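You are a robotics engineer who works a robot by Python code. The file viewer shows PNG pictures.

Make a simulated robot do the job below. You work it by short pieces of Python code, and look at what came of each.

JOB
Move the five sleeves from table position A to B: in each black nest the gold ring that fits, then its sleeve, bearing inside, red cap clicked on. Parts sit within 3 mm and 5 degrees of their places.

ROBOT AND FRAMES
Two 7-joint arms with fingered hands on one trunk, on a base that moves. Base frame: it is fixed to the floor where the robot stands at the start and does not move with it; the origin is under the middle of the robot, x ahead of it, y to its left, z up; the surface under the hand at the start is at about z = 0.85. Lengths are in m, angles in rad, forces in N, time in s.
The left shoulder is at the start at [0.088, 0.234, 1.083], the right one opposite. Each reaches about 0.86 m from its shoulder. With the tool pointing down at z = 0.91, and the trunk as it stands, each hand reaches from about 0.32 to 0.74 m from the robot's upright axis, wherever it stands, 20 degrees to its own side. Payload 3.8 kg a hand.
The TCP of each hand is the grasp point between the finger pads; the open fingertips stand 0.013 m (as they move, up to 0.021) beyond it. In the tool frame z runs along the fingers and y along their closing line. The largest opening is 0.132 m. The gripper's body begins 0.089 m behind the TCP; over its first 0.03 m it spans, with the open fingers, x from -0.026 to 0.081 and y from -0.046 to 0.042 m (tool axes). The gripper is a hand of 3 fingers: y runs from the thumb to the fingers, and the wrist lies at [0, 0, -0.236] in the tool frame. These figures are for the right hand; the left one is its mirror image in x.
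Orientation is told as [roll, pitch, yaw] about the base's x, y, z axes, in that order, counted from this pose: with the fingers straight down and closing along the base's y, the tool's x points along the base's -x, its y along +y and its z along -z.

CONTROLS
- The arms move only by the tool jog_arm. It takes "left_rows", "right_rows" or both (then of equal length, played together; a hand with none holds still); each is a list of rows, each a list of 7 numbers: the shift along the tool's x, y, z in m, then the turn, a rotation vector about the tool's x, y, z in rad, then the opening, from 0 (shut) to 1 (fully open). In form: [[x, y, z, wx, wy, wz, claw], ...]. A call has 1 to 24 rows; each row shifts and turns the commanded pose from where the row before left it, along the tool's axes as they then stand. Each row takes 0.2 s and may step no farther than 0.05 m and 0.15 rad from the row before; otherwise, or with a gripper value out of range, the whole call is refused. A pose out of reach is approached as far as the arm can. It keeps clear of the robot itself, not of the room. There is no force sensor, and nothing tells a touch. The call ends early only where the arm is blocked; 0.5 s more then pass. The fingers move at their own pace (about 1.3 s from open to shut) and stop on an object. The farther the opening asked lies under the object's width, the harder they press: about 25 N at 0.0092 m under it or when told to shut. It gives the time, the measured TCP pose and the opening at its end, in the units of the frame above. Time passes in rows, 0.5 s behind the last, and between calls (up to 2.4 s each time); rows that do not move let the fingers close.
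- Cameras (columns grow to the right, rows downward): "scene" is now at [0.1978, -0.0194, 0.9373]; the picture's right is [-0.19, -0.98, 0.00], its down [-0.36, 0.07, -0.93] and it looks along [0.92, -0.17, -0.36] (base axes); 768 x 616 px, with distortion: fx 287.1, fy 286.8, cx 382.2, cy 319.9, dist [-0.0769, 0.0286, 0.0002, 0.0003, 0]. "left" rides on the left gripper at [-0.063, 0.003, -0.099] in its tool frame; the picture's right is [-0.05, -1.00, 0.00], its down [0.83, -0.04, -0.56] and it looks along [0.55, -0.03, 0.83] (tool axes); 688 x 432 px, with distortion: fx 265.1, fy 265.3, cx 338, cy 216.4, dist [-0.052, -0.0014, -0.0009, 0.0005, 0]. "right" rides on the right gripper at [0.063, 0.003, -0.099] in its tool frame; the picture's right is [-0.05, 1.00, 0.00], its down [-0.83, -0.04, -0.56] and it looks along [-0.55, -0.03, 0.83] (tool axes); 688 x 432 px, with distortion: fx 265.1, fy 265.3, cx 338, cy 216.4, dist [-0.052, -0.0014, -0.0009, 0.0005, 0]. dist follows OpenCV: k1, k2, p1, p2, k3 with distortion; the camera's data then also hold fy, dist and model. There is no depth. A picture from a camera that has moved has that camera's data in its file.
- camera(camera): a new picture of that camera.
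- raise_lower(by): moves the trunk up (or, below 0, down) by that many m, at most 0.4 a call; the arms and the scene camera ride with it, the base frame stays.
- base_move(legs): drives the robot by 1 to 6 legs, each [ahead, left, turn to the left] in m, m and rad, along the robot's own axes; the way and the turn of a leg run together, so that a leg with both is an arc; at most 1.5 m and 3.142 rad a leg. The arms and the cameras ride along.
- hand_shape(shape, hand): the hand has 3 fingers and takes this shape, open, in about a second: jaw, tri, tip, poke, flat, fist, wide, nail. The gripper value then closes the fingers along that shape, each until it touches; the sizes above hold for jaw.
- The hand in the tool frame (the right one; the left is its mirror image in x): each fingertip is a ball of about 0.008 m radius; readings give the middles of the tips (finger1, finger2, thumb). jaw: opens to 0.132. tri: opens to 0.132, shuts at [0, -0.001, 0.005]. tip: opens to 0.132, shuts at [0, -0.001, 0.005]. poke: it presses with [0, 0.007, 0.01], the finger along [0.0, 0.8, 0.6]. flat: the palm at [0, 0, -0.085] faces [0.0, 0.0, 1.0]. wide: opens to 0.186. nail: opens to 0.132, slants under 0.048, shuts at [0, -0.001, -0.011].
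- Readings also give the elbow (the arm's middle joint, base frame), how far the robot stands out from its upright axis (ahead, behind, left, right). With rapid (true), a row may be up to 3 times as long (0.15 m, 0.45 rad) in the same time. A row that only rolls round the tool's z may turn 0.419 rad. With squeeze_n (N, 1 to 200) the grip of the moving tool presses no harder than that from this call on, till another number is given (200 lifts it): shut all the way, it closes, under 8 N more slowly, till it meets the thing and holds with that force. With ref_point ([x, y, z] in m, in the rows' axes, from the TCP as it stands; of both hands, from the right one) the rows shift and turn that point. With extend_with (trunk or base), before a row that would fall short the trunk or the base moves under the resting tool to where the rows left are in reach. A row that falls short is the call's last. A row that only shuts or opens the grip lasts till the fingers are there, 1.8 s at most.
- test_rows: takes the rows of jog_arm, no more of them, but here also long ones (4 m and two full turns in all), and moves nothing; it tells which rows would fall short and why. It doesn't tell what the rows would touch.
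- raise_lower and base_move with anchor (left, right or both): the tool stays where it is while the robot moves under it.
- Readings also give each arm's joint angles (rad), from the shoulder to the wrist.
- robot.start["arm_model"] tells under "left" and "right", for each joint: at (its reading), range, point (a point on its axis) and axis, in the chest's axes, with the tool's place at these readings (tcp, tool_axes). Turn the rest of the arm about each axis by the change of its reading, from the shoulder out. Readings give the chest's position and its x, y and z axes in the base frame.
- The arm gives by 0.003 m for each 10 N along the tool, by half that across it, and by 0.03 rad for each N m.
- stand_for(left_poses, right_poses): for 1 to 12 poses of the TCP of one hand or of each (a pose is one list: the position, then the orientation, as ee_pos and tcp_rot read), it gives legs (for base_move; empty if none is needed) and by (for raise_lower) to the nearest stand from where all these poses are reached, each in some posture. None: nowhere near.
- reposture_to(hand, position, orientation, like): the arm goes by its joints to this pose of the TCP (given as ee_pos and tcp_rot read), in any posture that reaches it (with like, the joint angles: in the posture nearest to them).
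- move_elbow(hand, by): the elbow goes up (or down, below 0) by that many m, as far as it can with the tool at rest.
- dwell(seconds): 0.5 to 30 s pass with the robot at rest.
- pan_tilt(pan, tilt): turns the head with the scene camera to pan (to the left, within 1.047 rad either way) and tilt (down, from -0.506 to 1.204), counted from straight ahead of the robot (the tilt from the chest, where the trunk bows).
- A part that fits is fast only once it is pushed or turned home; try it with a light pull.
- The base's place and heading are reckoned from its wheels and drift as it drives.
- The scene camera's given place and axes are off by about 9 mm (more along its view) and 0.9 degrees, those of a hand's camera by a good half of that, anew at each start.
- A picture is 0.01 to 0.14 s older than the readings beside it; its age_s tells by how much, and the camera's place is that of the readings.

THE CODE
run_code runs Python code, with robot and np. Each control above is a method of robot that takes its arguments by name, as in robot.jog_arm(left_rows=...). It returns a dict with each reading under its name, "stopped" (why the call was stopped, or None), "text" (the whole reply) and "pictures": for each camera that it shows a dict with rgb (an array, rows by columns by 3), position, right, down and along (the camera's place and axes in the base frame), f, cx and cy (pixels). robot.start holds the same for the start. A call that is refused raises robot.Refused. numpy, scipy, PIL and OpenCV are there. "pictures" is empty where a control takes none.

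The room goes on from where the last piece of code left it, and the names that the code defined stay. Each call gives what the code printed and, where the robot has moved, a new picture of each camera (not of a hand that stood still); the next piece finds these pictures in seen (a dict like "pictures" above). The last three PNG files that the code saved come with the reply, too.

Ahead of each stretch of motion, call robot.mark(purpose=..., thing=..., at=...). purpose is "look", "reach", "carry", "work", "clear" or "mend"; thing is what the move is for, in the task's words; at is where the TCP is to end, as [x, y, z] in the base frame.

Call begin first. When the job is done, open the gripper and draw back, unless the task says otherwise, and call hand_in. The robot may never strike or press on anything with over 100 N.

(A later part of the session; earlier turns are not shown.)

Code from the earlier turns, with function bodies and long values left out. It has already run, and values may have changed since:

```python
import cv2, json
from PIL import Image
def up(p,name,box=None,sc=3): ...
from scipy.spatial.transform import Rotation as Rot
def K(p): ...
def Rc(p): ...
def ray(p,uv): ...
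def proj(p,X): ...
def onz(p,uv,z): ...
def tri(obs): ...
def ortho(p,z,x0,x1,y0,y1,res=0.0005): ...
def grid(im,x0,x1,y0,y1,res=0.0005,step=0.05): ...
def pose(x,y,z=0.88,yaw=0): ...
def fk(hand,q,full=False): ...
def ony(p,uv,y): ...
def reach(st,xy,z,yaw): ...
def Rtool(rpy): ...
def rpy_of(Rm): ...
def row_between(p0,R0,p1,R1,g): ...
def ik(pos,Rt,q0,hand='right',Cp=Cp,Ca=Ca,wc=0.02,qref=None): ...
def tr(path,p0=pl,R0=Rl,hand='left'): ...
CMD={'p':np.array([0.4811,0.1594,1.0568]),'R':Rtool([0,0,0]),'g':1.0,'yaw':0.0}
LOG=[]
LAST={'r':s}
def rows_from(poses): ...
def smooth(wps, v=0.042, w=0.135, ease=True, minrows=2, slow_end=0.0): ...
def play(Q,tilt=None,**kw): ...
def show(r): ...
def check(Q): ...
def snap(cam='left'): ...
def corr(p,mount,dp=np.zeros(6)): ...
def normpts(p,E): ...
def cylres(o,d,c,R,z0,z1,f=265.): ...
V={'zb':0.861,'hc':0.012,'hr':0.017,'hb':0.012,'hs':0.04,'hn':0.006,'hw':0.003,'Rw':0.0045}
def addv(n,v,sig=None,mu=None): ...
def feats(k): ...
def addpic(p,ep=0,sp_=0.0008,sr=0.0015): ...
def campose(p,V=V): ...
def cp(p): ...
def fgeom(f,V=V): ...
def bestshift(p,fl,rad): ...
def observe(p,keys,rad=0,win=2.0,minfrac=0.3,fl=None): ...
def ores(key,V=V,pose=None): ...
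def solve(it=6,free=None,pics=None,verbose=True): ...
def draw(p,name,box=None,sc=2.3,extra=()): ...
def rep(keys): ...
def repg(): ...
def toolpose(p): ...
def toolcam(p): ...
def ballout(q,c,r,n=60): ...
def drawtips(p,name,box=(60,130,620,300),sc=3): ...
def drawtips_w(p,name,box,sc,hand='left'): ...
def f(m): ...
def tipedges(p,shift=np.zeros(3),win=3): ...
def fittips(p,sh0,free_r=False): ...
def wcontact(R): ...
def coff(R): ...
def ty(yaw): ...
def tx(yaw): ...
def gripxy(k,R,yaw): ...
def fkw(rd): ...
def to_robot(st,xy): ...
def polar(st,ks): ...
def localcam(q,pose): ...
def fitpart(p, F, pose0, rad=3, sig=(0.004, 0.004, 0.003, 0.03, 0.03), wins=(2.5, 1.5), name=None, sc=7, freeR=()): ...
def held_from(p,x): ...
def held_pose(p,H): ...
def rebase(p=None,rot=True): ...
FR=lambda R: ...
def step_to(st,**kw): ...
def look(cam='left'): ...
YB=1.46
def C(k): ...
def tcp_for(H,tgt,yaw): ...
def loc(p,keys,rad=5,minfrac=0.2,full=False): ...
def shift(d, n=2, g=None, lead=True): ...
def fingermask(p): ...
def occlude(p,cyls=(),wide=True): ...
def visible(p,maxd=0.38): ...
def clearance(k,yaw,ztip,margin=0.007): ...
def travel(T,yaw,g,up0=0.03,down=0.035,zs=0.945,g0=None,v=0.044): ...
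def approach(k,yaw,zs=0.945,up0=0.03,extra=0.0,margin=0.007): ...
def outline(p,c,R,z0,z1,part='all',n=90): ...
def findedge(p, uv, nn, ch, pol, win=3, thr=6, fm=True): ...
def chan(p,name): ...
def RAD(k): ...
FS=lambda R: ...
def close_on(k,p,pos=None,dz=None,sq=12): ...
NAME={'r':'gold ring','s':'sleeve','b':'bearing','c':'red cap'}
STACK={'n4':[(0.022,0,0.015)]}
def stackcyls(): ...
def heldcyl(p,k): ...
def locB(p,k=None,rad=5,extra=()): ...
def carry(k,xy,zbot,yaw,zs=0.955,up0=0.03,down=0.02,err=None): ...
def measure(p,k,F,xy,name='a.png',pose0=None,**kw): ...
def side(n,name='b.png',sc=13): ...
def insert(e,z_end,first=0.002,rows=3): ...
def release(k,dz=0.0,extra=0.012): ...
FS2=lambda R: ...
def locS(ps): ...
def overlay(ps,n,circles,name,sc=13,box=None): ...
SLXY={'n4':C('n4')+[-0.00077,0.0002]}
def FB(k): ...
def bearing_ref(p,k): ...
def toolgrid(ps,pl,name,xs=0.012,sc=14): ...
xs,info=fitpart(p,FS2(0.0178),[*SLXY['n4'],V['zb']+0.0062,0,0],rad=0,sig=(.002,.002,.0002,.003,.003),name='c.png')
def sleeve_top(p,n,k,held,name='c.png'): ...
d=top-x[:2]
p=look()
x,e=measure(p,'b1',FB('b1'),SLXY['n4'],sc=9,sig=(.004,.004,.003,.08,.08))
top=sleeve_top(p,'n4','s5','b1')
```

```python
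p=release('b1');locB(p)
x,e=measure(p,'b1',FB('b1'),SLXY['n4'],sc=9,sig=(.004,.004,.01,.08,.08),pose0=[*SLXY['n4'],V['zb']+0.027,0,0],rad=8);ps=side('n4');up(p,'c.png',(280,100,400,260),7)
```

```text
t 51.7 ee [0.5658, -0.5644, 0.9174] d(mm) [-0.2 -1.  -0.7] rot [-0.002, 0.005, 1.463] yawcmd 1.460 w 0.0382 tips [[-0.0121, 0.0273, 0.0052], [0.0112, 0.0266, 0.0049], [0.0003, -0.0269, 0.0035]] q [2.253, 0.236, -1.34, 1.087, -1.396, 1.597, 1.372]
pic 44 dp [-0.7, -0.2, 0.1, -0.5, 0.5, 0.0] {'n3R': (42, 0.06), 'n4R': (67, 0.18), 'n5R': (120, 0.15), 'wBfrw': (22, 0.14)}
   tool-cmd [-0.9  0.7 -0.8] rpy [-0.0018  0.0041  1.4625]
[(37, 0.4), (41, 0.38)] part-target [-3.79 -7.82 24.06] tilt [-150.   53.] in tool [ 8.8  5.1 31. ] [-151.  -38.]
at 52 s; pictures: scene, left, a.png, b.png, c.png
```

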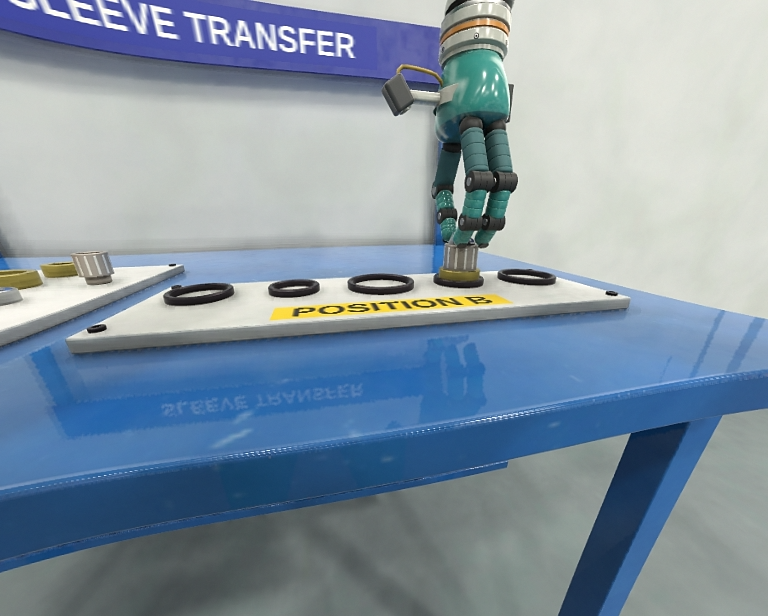

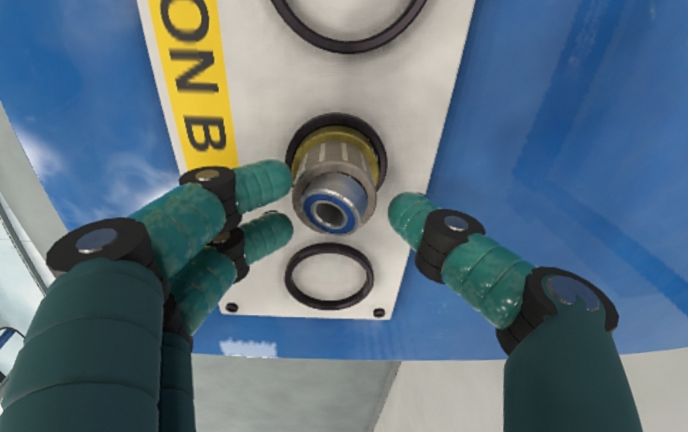

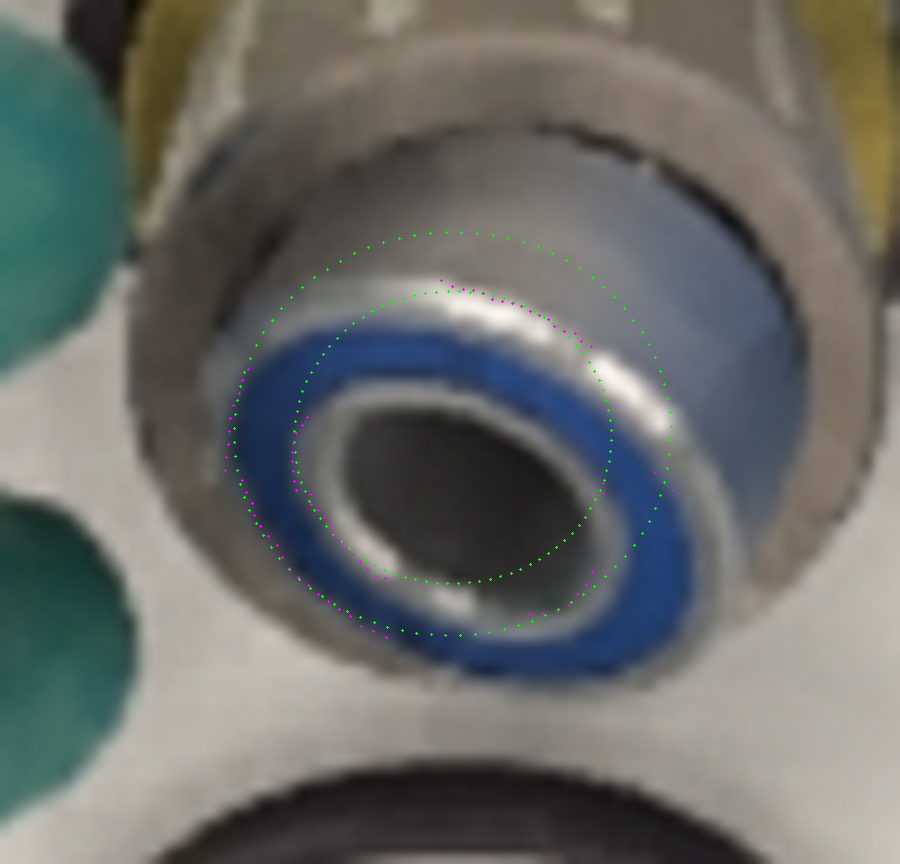

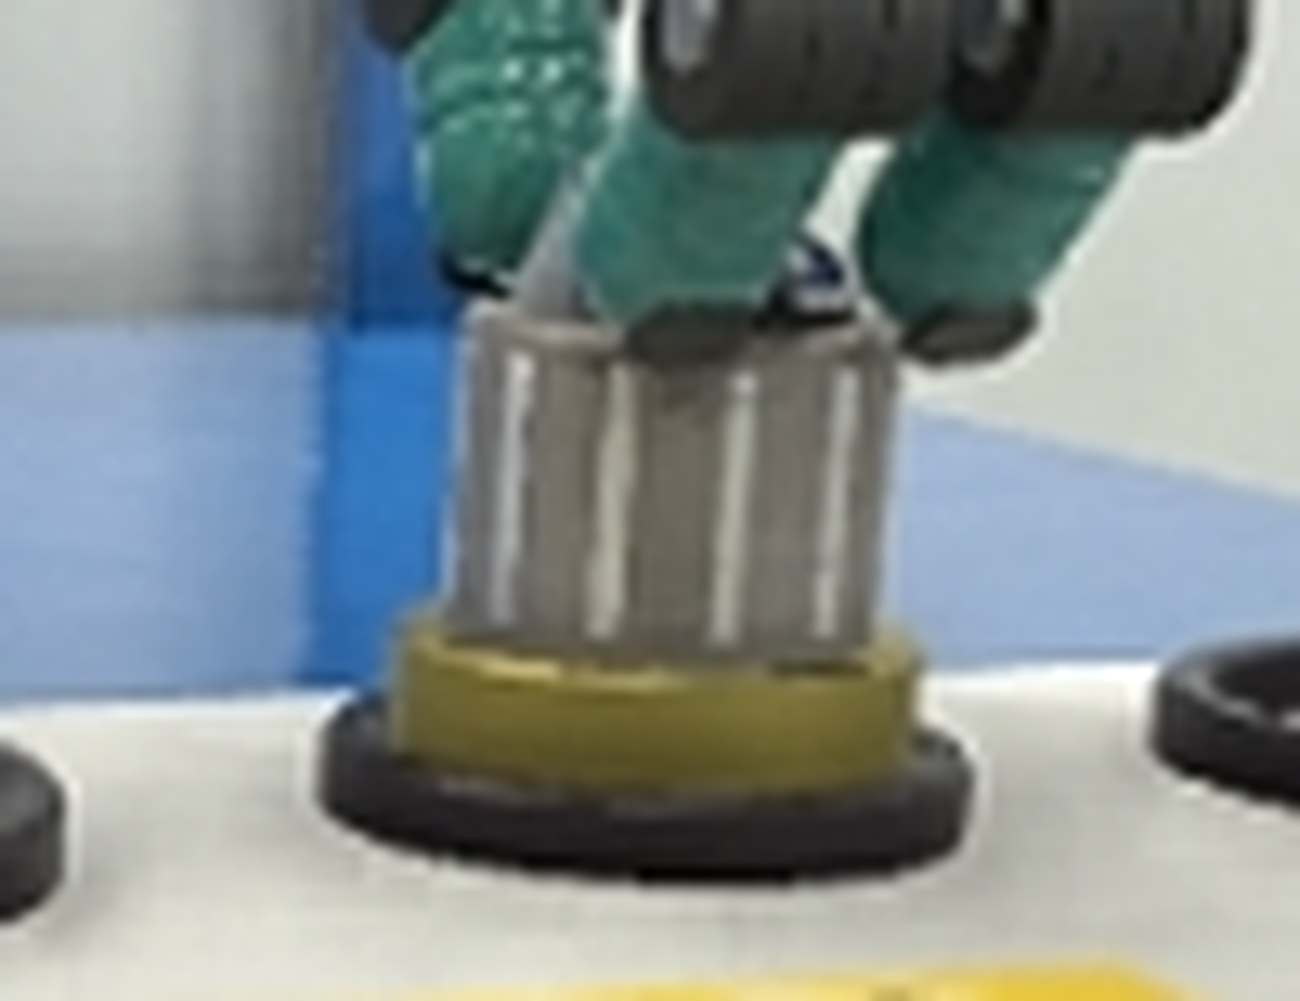

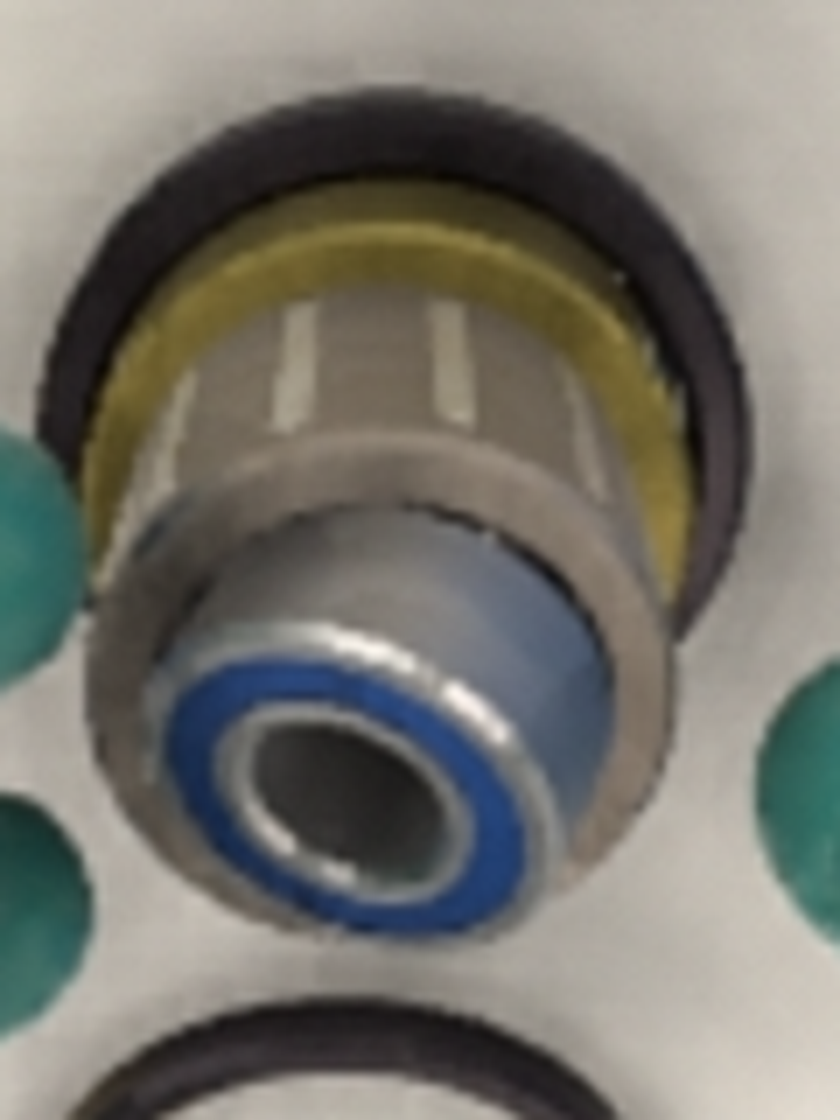

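```python
best=None
for tx_,ty_ in[(0.3,-0.25),(0.35,-0.3),(0.25,-0.2)]:
    for zz in(0.036,0.038):
        x0=np.array([*SLXY['n4'],V['zb']+zz,tx_,ty_]);ax=Rot.from_rotvec([tx_,ty_,0]).as_matrix()[:,2]
        topc=onz(cp(p),[(280+345/7-.5,100+798/7-.5)],x0[2]+0.0118*ax[2])[0];x0[:3]=topc-0.0118*ax
        x,info=fitpart(p,FB('b1'),x0,rad=2,sig=(.01,.01,.01,.3,.3),wins=(2.5,1.5,1.2));print(((x[:3]-[*SLXY['n4'],V['zb']])*1e3).round(2),x[3:].round(3),info)
x,info=fitpart(p,FB('b1'),x,rad=0,sig=(.01,.01,.01,.3,.3),name='a.png',sc=10)
Rb=Rot.from_rotvec([x[3],x[4],0]).as_matrix();ax=Rb[:,2];print('tilt deg',np.degrees(np.arccos(ax[2])),'leans toward',np.degrees(np.arctan2(ax[1],ax[0])))
occlude(p,[],wide=False)
xs,info=fitpart(p,[(0.0178,0.0100,0.034,'gold',-1,'near'),(0.0177,0.0342,0.0342,'dark',1,'far')],[*SLXY['n4'],V['zb']+0.0062,0,0],rad=0,sig=(.002,.002,.0002,.003,.003),name='b.png');p['_occ']=None;print((xs[:2]-SLXY['n4'])*1e3,info)
u=-ax[:2]/np.linalg.norm(ax[:2]);e1=Rb@(Rb.T@np.r_[u,0]*[1,1,0]);e1/=np.linalg.norm(e1)
for nm,P in dict(H=x[:3]+0.0124*e1,L=x[:3]-0.0124*e1,Htop=x[:3]+0.0124*e1+0.012*ax,Ltop=x[:3]-0.0124*e1+0.012*ax).items():
    print(nm,'radial %.2f z %.2f'%((P[:2]-xs[:2])@u*1e3,(P[2]-V['zb'])*1e3))
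XB=x.copy()
# both pictures with the model drawn
locS(ps);q=cp(ps);uu=proj(q,[*C('n4'),V['zb']+0.04])[0].round().astype(int);box=(uu[0]-30,uu[1]-20,uu[0]+30,uu[1]+15);sc=20
im=np.array(Image.fromarray(ps['rgb']).crop(box).resize((60*sc,35*sc),Image.BICUBIC));th=np.linspace(0,6.283,60)
for z,col in((0,(255,0,255)),(0.012,(255,255,0))):
    for a in proj(q,x[:3]+(Rb@np.c_[0.0124*np.cos(th),0.0124*np.sin(th),z+0*th].T).T): cv2.circle(im,tuple(int(round(v)) for v in (a+0.5-box[:2])*sc-0.5),2,col,-1)
Image.fromarray(im).save('c.png')
```

```text
[ 1.96  1.19 39.09] [ 0.215 -0.373] [(88, 0.15), (88, 0.13)]
[ 1.96  1.2  39.1 ] [ 0.215 -0.373] [(88, 0.15), (88, 0.13)]
[ 1.96  1.22 39.11] [ 0.217 -0.373] [(85, 0.15), (92, 0.14)]
[ 1.96  1.2  39.1 ] [ 0.216 -0.373] [(88, 0.16), (89, 0.13)]
[ 1.95  1.19 39.09] [ 0.215 -0.373] [(88, 0.15), (88, 0.13)]
[ 1.95  1.2  39.1 ] [ 0.216 -0.373] [(88, 0.15), (87, 0.13)]
tilt deg 24.752036991164623 leans toward -150.0402711777246
[0.0371 0.5271] [(34, 0.25), (53, 0.13)]
H radial 13.28 z 44.28
L radial -9.25 z 33.90
Htop radial 8.25 z 55.18
Ltop radial -14.27 z 44.80
at 52 s; pictures: a.png, b.png, c.png
```

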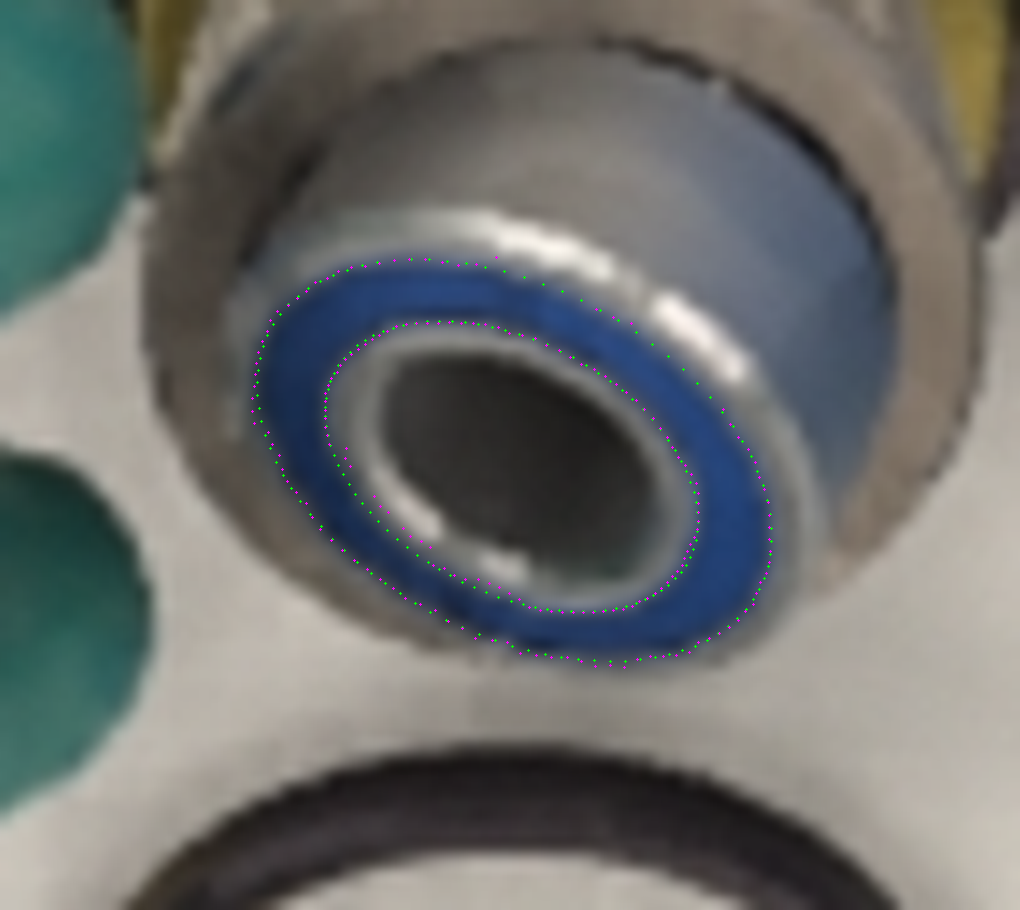

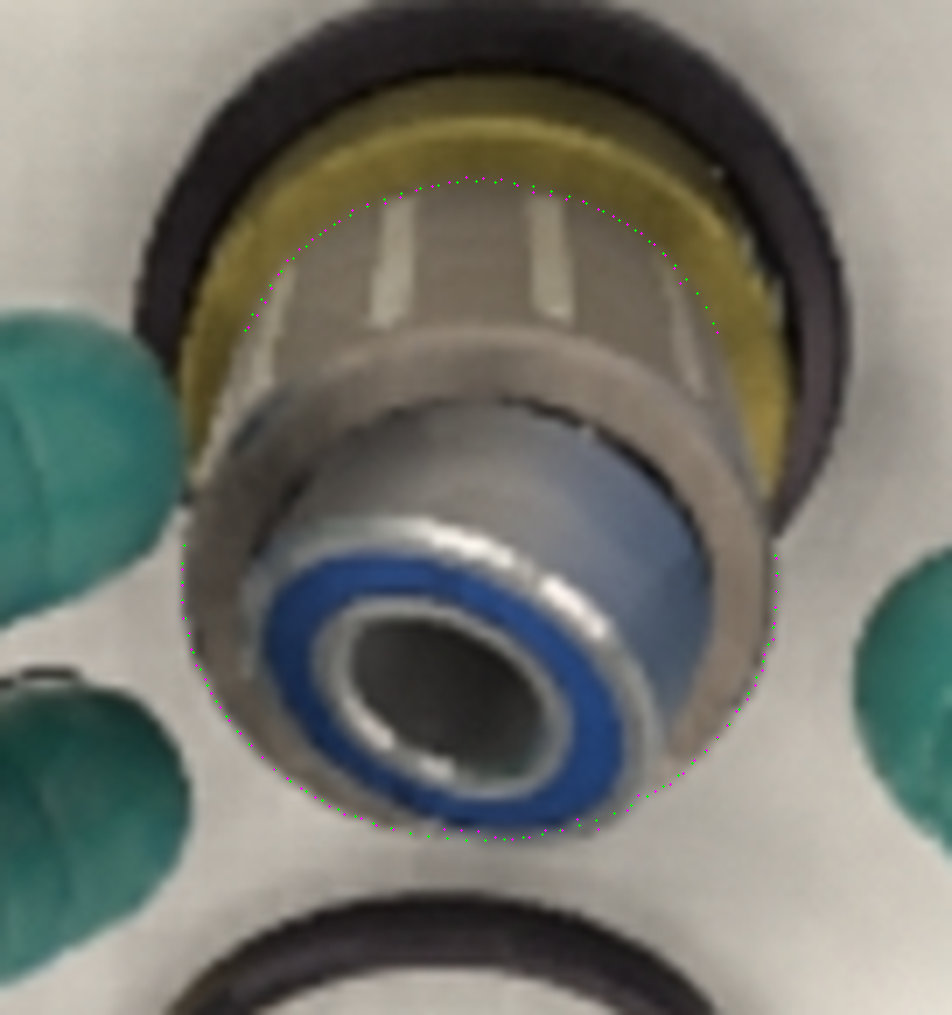

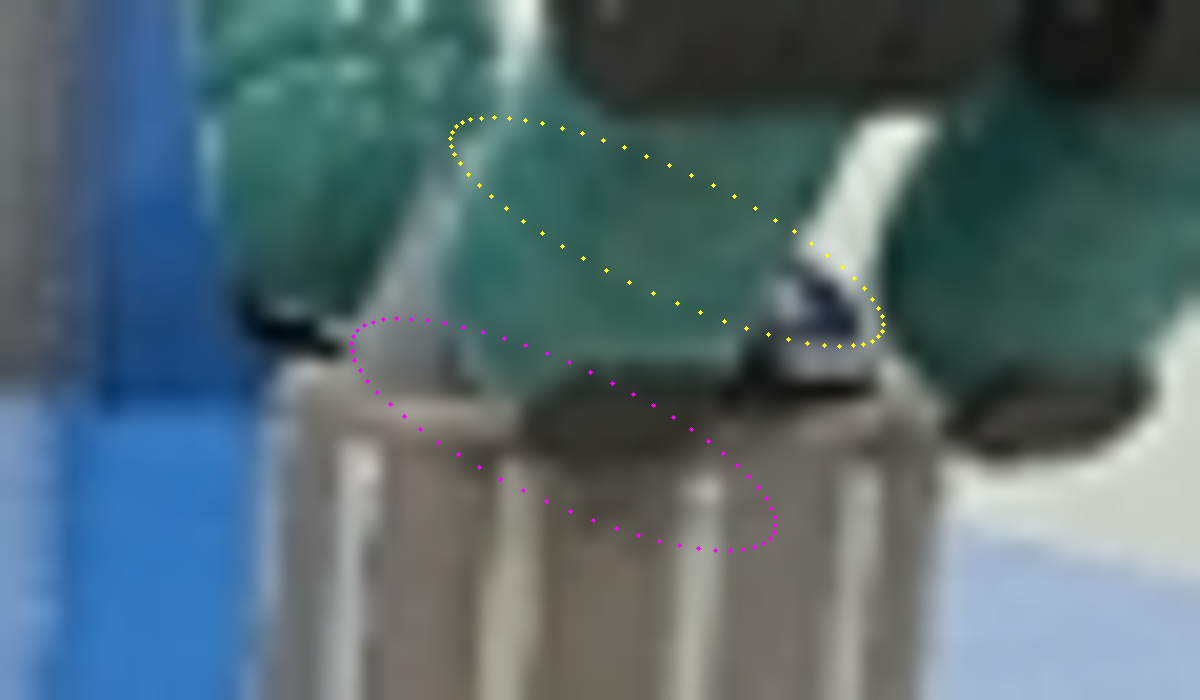

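```python
robot.mark(purpose='mend',thing='bearing',at=[0.537,-0.56,0.925])
TH=np.array([0,-0.0275,0.0038]);U=u.copy();SC=xs[:2].copy()
t,Rt=toolpose(p)
def thumb_to(rad_,z): return np.array([*(SC+U*rad_),V['zb']+z])-Rtool([0,0,YB])@TH
T=thumb_to(0.0015,0.0665)-np.array([-0.0006,0.0007,-0.0005]);P=CMD['p'].copy();g=CMD['g'];print(T-P)
Q=[[P[0],P[1],P[2]+0.012,YB,g],[P[0],P[1],T[2]+0.007,YB,g],[*(P[:2]*0.5+T[:2]*0.5),T[2]+0.009,YB,g],[*T[:2],T[2]+0.006,YB,g],[*T[:2],T[2]+0.002,YB,g],[*T,YB,g]]
r=play(np.array(Q));p=look();STACK['n4'].append((0.016,0.04,0.055));locB(p)
def thumb_rep(p):
    t,Rt=toolpose(p);w=t+Rt@np.array(p['rd']['left_fingertips'][2]);print('thumb radial %.1f side %.1f z %.1f'%((w[:2]-SC)@U*1e3,np.cross(U,w[:2]-SC)*1e3,(w[2]-V['zb'])*1e3))
thumb_rep(p);ps=side('n4');up(p,'a.png',(300,90,480,270),6)
```

```text
[-0.0285  0.0038  0.015 ]
t 53.4 ee [0.5374, -0.5598, 0.9324] d(mm) [-0.1 -0.2 -0.7] rot [-0.002, 0.006, 1.462] yawcmd 1.460 w 0.0382 tips [[-0.0121, 0.0273, 0.0052], [0.0121, 0.0262, 0.0048], [0.0004, -0.0282, 0.0038]] q [2.278, 0.269, -1.319, 1.208, -1.374, 1.609, 1.473]
pic 46 dp [0.3, 0.3, -0.0, -0.1, -0.1, -0.7] {'n3R': (47, 0.08), 'n4R': (79, 0.17), 'n5R': (120, 0.18), 'wBnrw': (21, 0.09), 'wBfrw': (20, 0.07)}
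   tool-cmd [-0.3  0.4  0.2] rpy [-0.0034  0.005   1.4622]
thumb radial 2.0 side -1.1 z 67.3
at 53 s; pictures: scene, left, b.png, a.png
```

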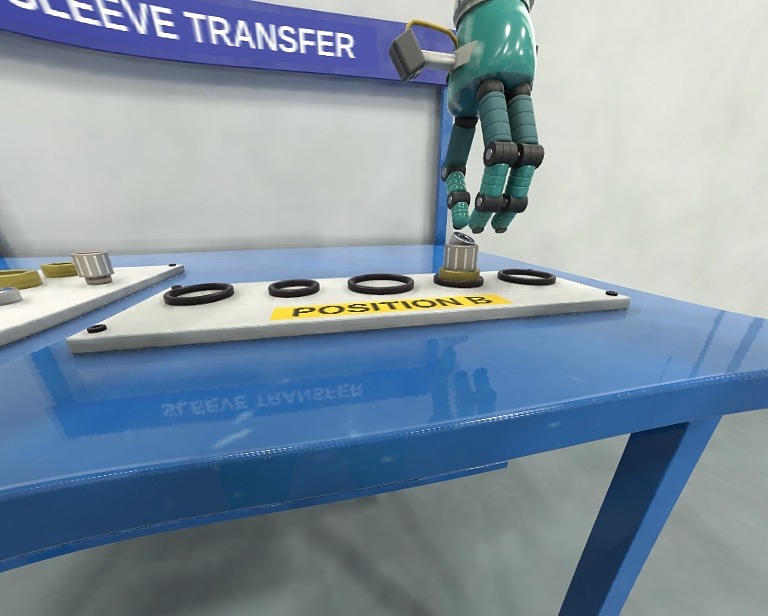

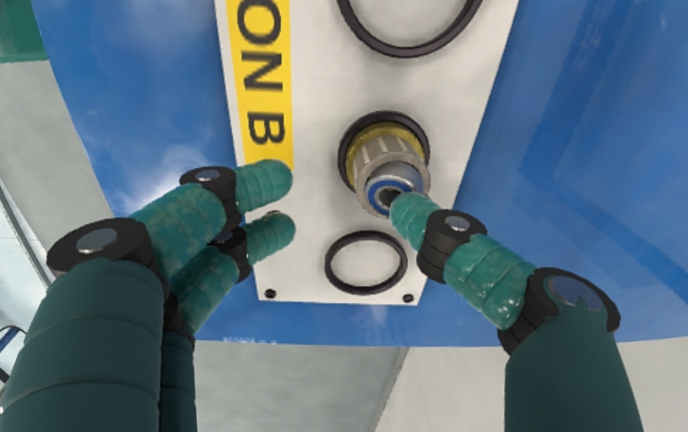

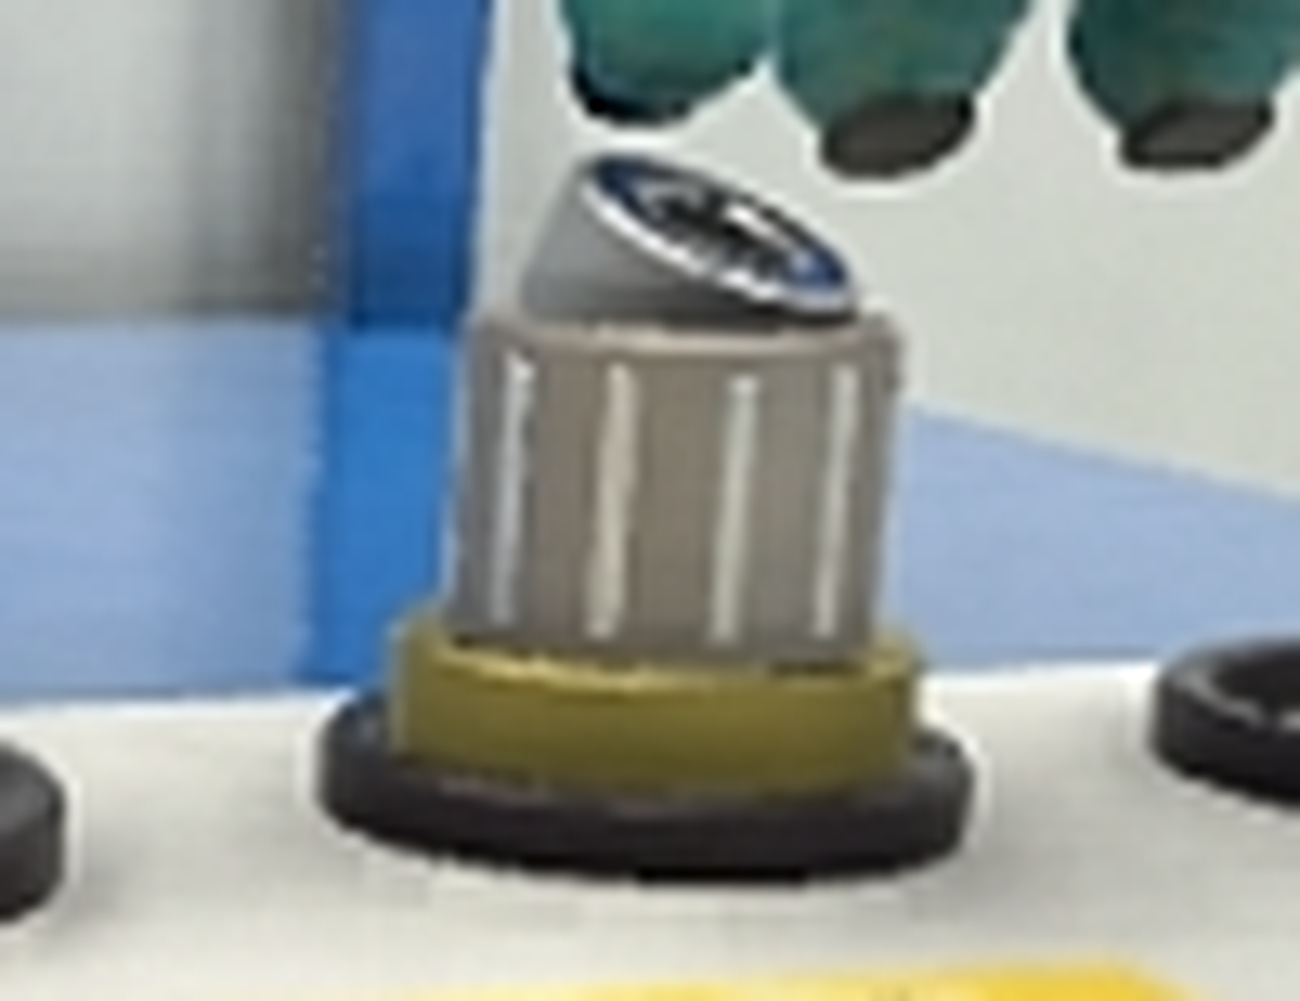

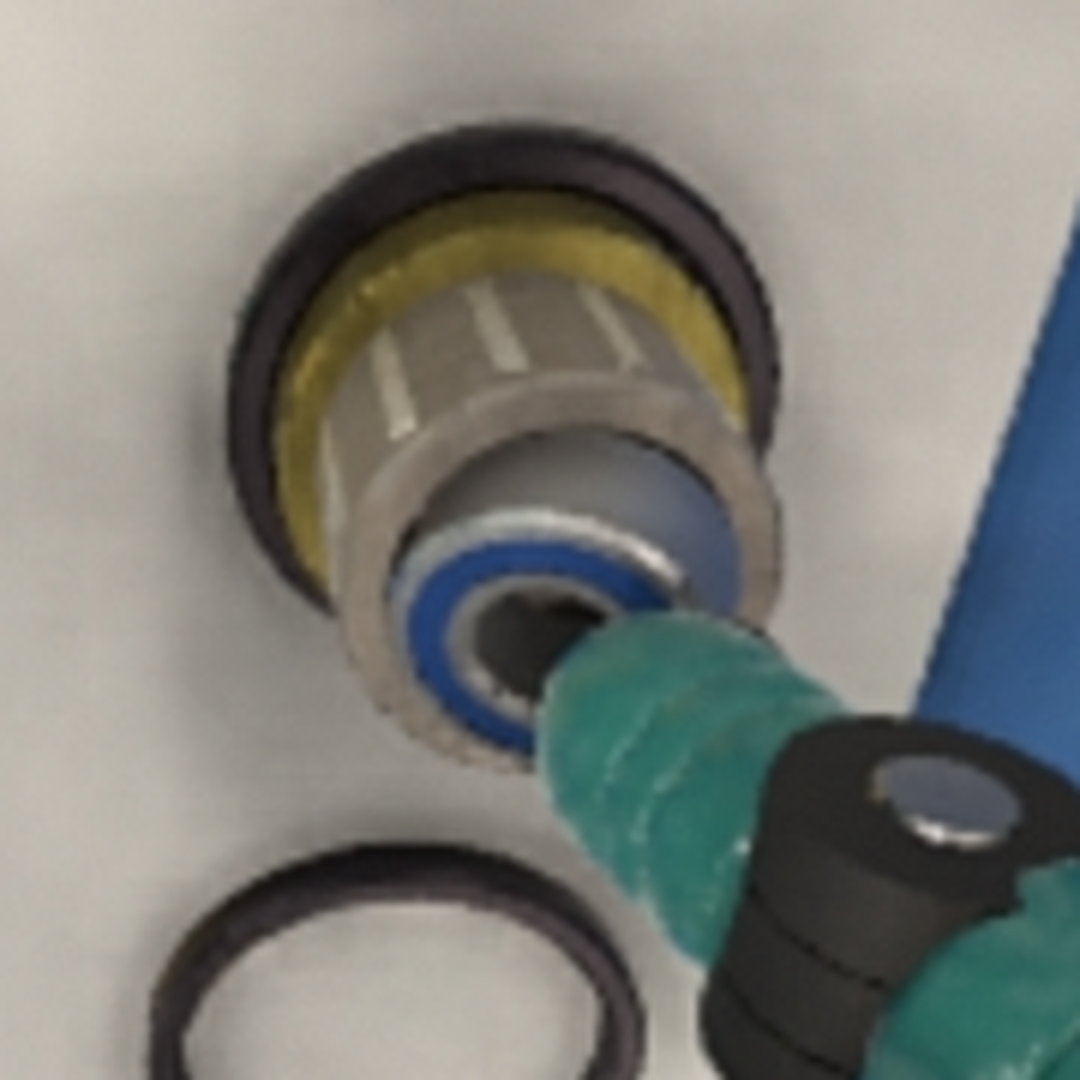

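```python
P=CMD['p'].copy();g=CMD['g'];Sd=np.array([-U[1],U[0]])
Q=[[*(P[:2]+U*a+Sd*0.001),P[2]-b,YB,g] for a,b in((0,0.003),(0.0008,0.0048),(0.0016,0.0064),(0.0024,0.008),(0.0032,0.0096))]
r=play(np.array(Q));p=look();locB(p);thumb_rep(p);ps=side('n4');up(p,'a.png',(300,90,480,270),6)
```

```text
t 54.7 ee [0.5394, -0.555, 0.9226] d(mm) [-0.4  2.2 -0.9] rot [-0.002, 0.006, 1.465] yawcmd 1.460 w 0.0376 tips [[-0.0121, 0.0273, 0.0052], [0.0121, 0.0262, 0.0048], [0.0004, -0.0282, 0.0038]] q [2.258, 0.278, -1.33, 1.227, -1.386, 1.595, 1.475]
pic 48 dp [0.2, -0.2, -0.1, -0.2, 0.2, -0.3] {'n3R': (50, 0.11), 'n4R': (80, 0.14), 'n5R': (103, 0.15), 'wBnrw': (21, 0.1), 'wBfrw': (21, 0.18)}
   tool-cmd [-0.2  1.5 -0.9] rpy [-0.0042  0.0048  1.4624]
thumb radial 5.8 side 0.8 z 56.6
at 55 s; pictures: scene, left, b.png, a.png
```

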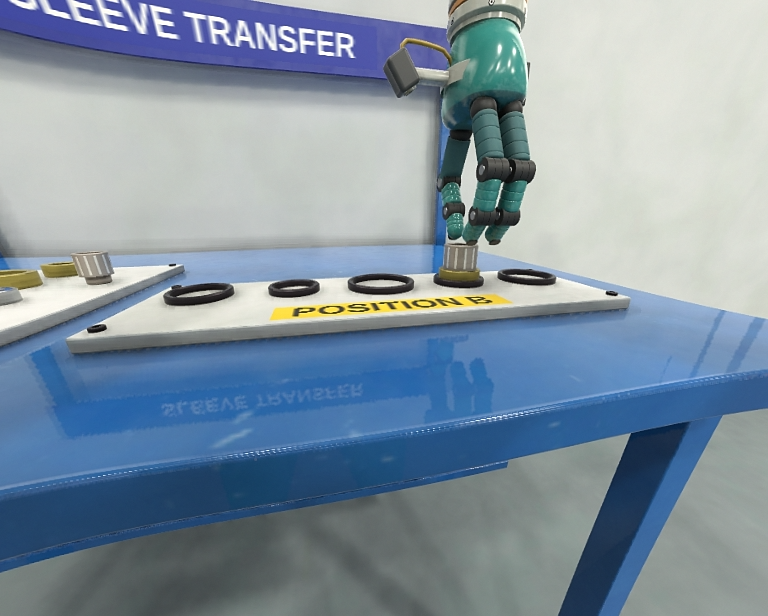

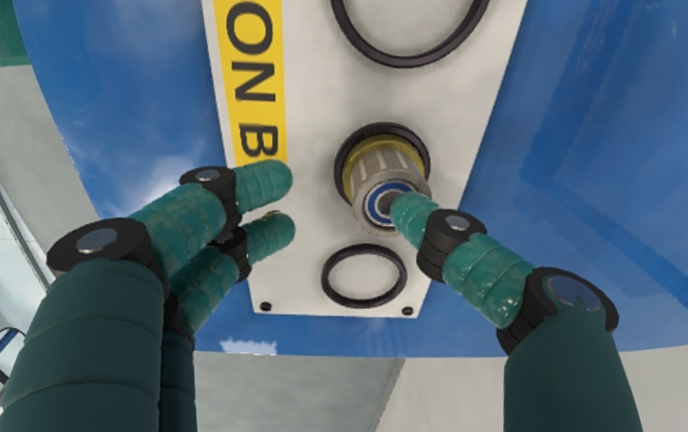

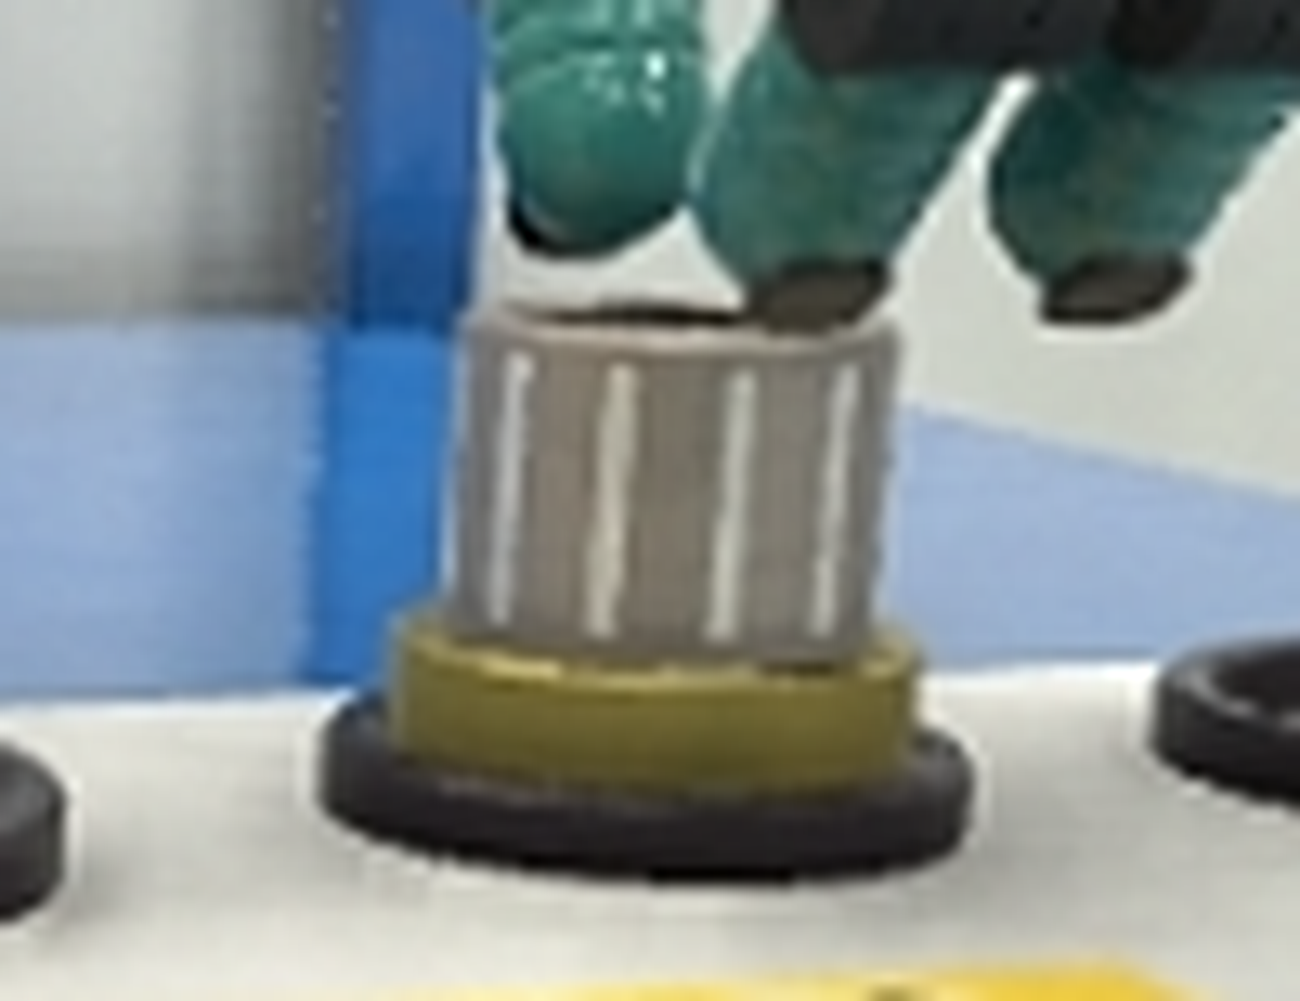

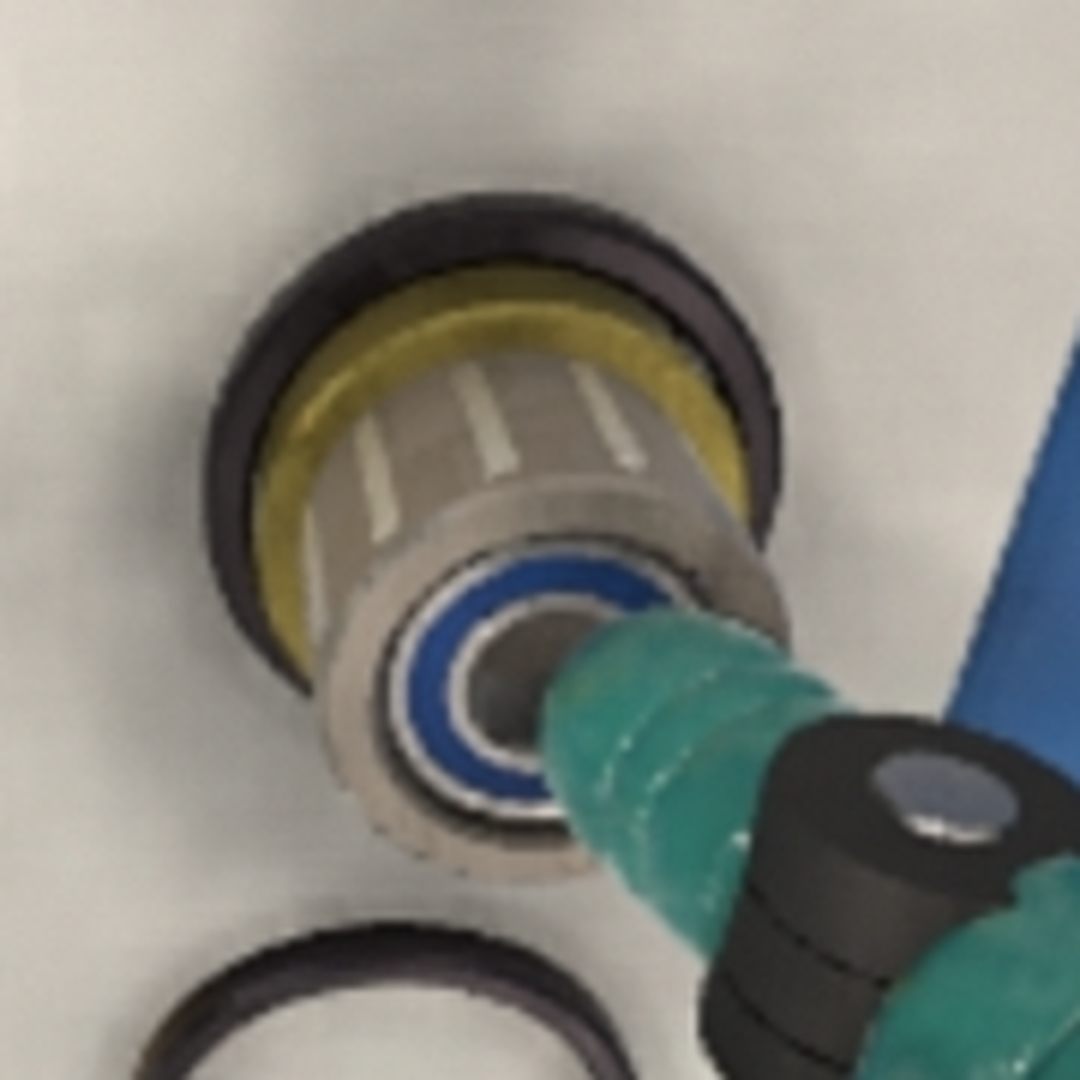

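```python
x,e=measure(p,'b1',FB('b1'),SLXY['n4'],sc=9,sig=(.004,.004,.004,.08,.08),pose0=[*SLXY['n4'],V['zb']+0.028,0,0],rad=2,name='c.png')
STACK['n4']=STACK['n4'][:2]
ROLL=-0.02
def RT(yaw): return Rtool([0,0,yaw])@Rot.from_euler('x',ROLL).as_matrix()
def play(Q,**kw):
    r=None;Q=np.array(Q,float);nb=int(np.ceil(len(Q)/24))
    for q in np.array_split(Q,nb):
        poses=[(a[:3],RT(a[3]),a[4]) for a in q]
        r=robot.jog_arm(left_rows=rows_from(poses),**kw)
        CMD.update(p=np.array(q[-1][:3]),R=poses[-1][1],g=float(q[-1][4]),yaw=float(q[-1][3]))
        LAST['r']=r;LOG.append((dict(CMD),{k:v for k,v in r.items() if k!='pictures'}))
        if r['stopped']: print('STOPPED',r['stopped']);break
    show(r);return r
def check(Q):
    Q=np.array(Q);Q=Q if len(Q)<=24 else Q[::-1][::2][::-1]
    return robot.test_rows(left_rows=rows_from([(a[:3],RT(a[3]),a[4]) for a in Q])).get('left hand would fall short')
def tcp_for(H,tgt,yaw): return np.array(tgt)-RT(yaw)@H[0]
_travel0=travel
def travel(T,yaw,g,up0=0.03,down=0.035,zs=0.945,g0=None,v=0.046):
    T=np.array(T);tail=[0.0035,0.001,0.0]
    for vv in (v,0.048):
        Q=_travel0(T+[0,0,0.009],yaw,g,up0=up0,down=max(0.004,down-0.009),zs=zs,g0=g0,v=vv)
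        if len(Q)+3<=24: break
    return np.vstack([Q,[[T[0],T[1],T[2]+a,yaw,g] for a in tail]])
ERR=np.array([-0.0003,0.0007,-0.0007])
ZG={'r':0.0178,'s':0.032,'b':0.0153,'c':0.0146}
def approach(k,yaw,zs=0.945,up0=0.03,extra=0.005,margin=0.007):
    T=np.array([*gripxy(k,RAD(k),yaw),V['zb']+ZG[k[0]]+extra])-ERR;print('clearance',clearance(k,yaw,ZG[k[0]]-0.0044,margin))
    Q=travel(T,yaw,(2*RAD(k)+2*margin)/0.132,zs=zs,up0=up0);bad=check(Q);print(len(Q),'rows',bad);assert bad is None
    robot.mark(purpose='reach',thing=NAME[k[0]],at=[round(float(v),3) for v in T])
    r=play(Q);p=look();occlude(p);loc(p,visible(p));p['_occ']=None
    t,Rt=toolpose(p);print('part in tool',(Rt.T@(np.array([*C(k),V['zb']])-t)*1e3).round(1),'tool above board %.1f'%((t[2]-V['zb'])*1e3));return p
for yw in np.arange(0.9,2.1,0.2): print(round(yw,2),clearance('c5',yw,0.0102),end=' ')
p=approach('c5',YB,up0=0.012,zs=0.94);draw(p,'a.png')
```

```text
[(61, 0.11), (53, 0.13)] part-target [ 0.05 -0.18 27.32] tilt [ 4. 18.] in tool [  5.  -24.   33.1] [  7. -22.]
0.9 (0.0125, 's2') 1.1 (0.0213, 'c4') 1.3 (0.0126, 'c4') 1.5 (0.0049, 'c4') 1.7 (-0.0005, 'c4') 1.9 (-0.0026, 'c4') 2.1 (-0.0013, 'c4') clearance (0.0063, 'c4')
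16 rows None
t 58.0 ee [0.4929, -0.1195, 0.8818] d(mm) [-2.   1.9 -0.8] rot [0.021, 0.001, 1.463] yawcmd 1.460 w 0.0541 tips [[-0.0115, 0.0344, 0.006], [0.0113, 0.0352, 0.005], [0.0004, -0.037, 0.0038]] q [1.749, 1.703, -1.168, 2.424, -1.365, 1.456, 1.182]
pic 50 dp [-1.3, -1.2, 0.2, 1.3, -5.0, -0.4] {'c4R': (113, 0.36), 'c5R': (127, 0.49), 'b4R': (36, 0.31), 'wAnrw': (28, 0.29), 'wBnlw': (24, 0.1), 'n1R': (99, 0.21)}
   tool-cmd [-2.8  0.8 -0.9] rpy [ 0.0161 -0.0015  1.4628]
part in tool [-0.2 -2.  19.4] tool above board 19.4
at 58 s; pictures: scene, left, c.png, a.png
```

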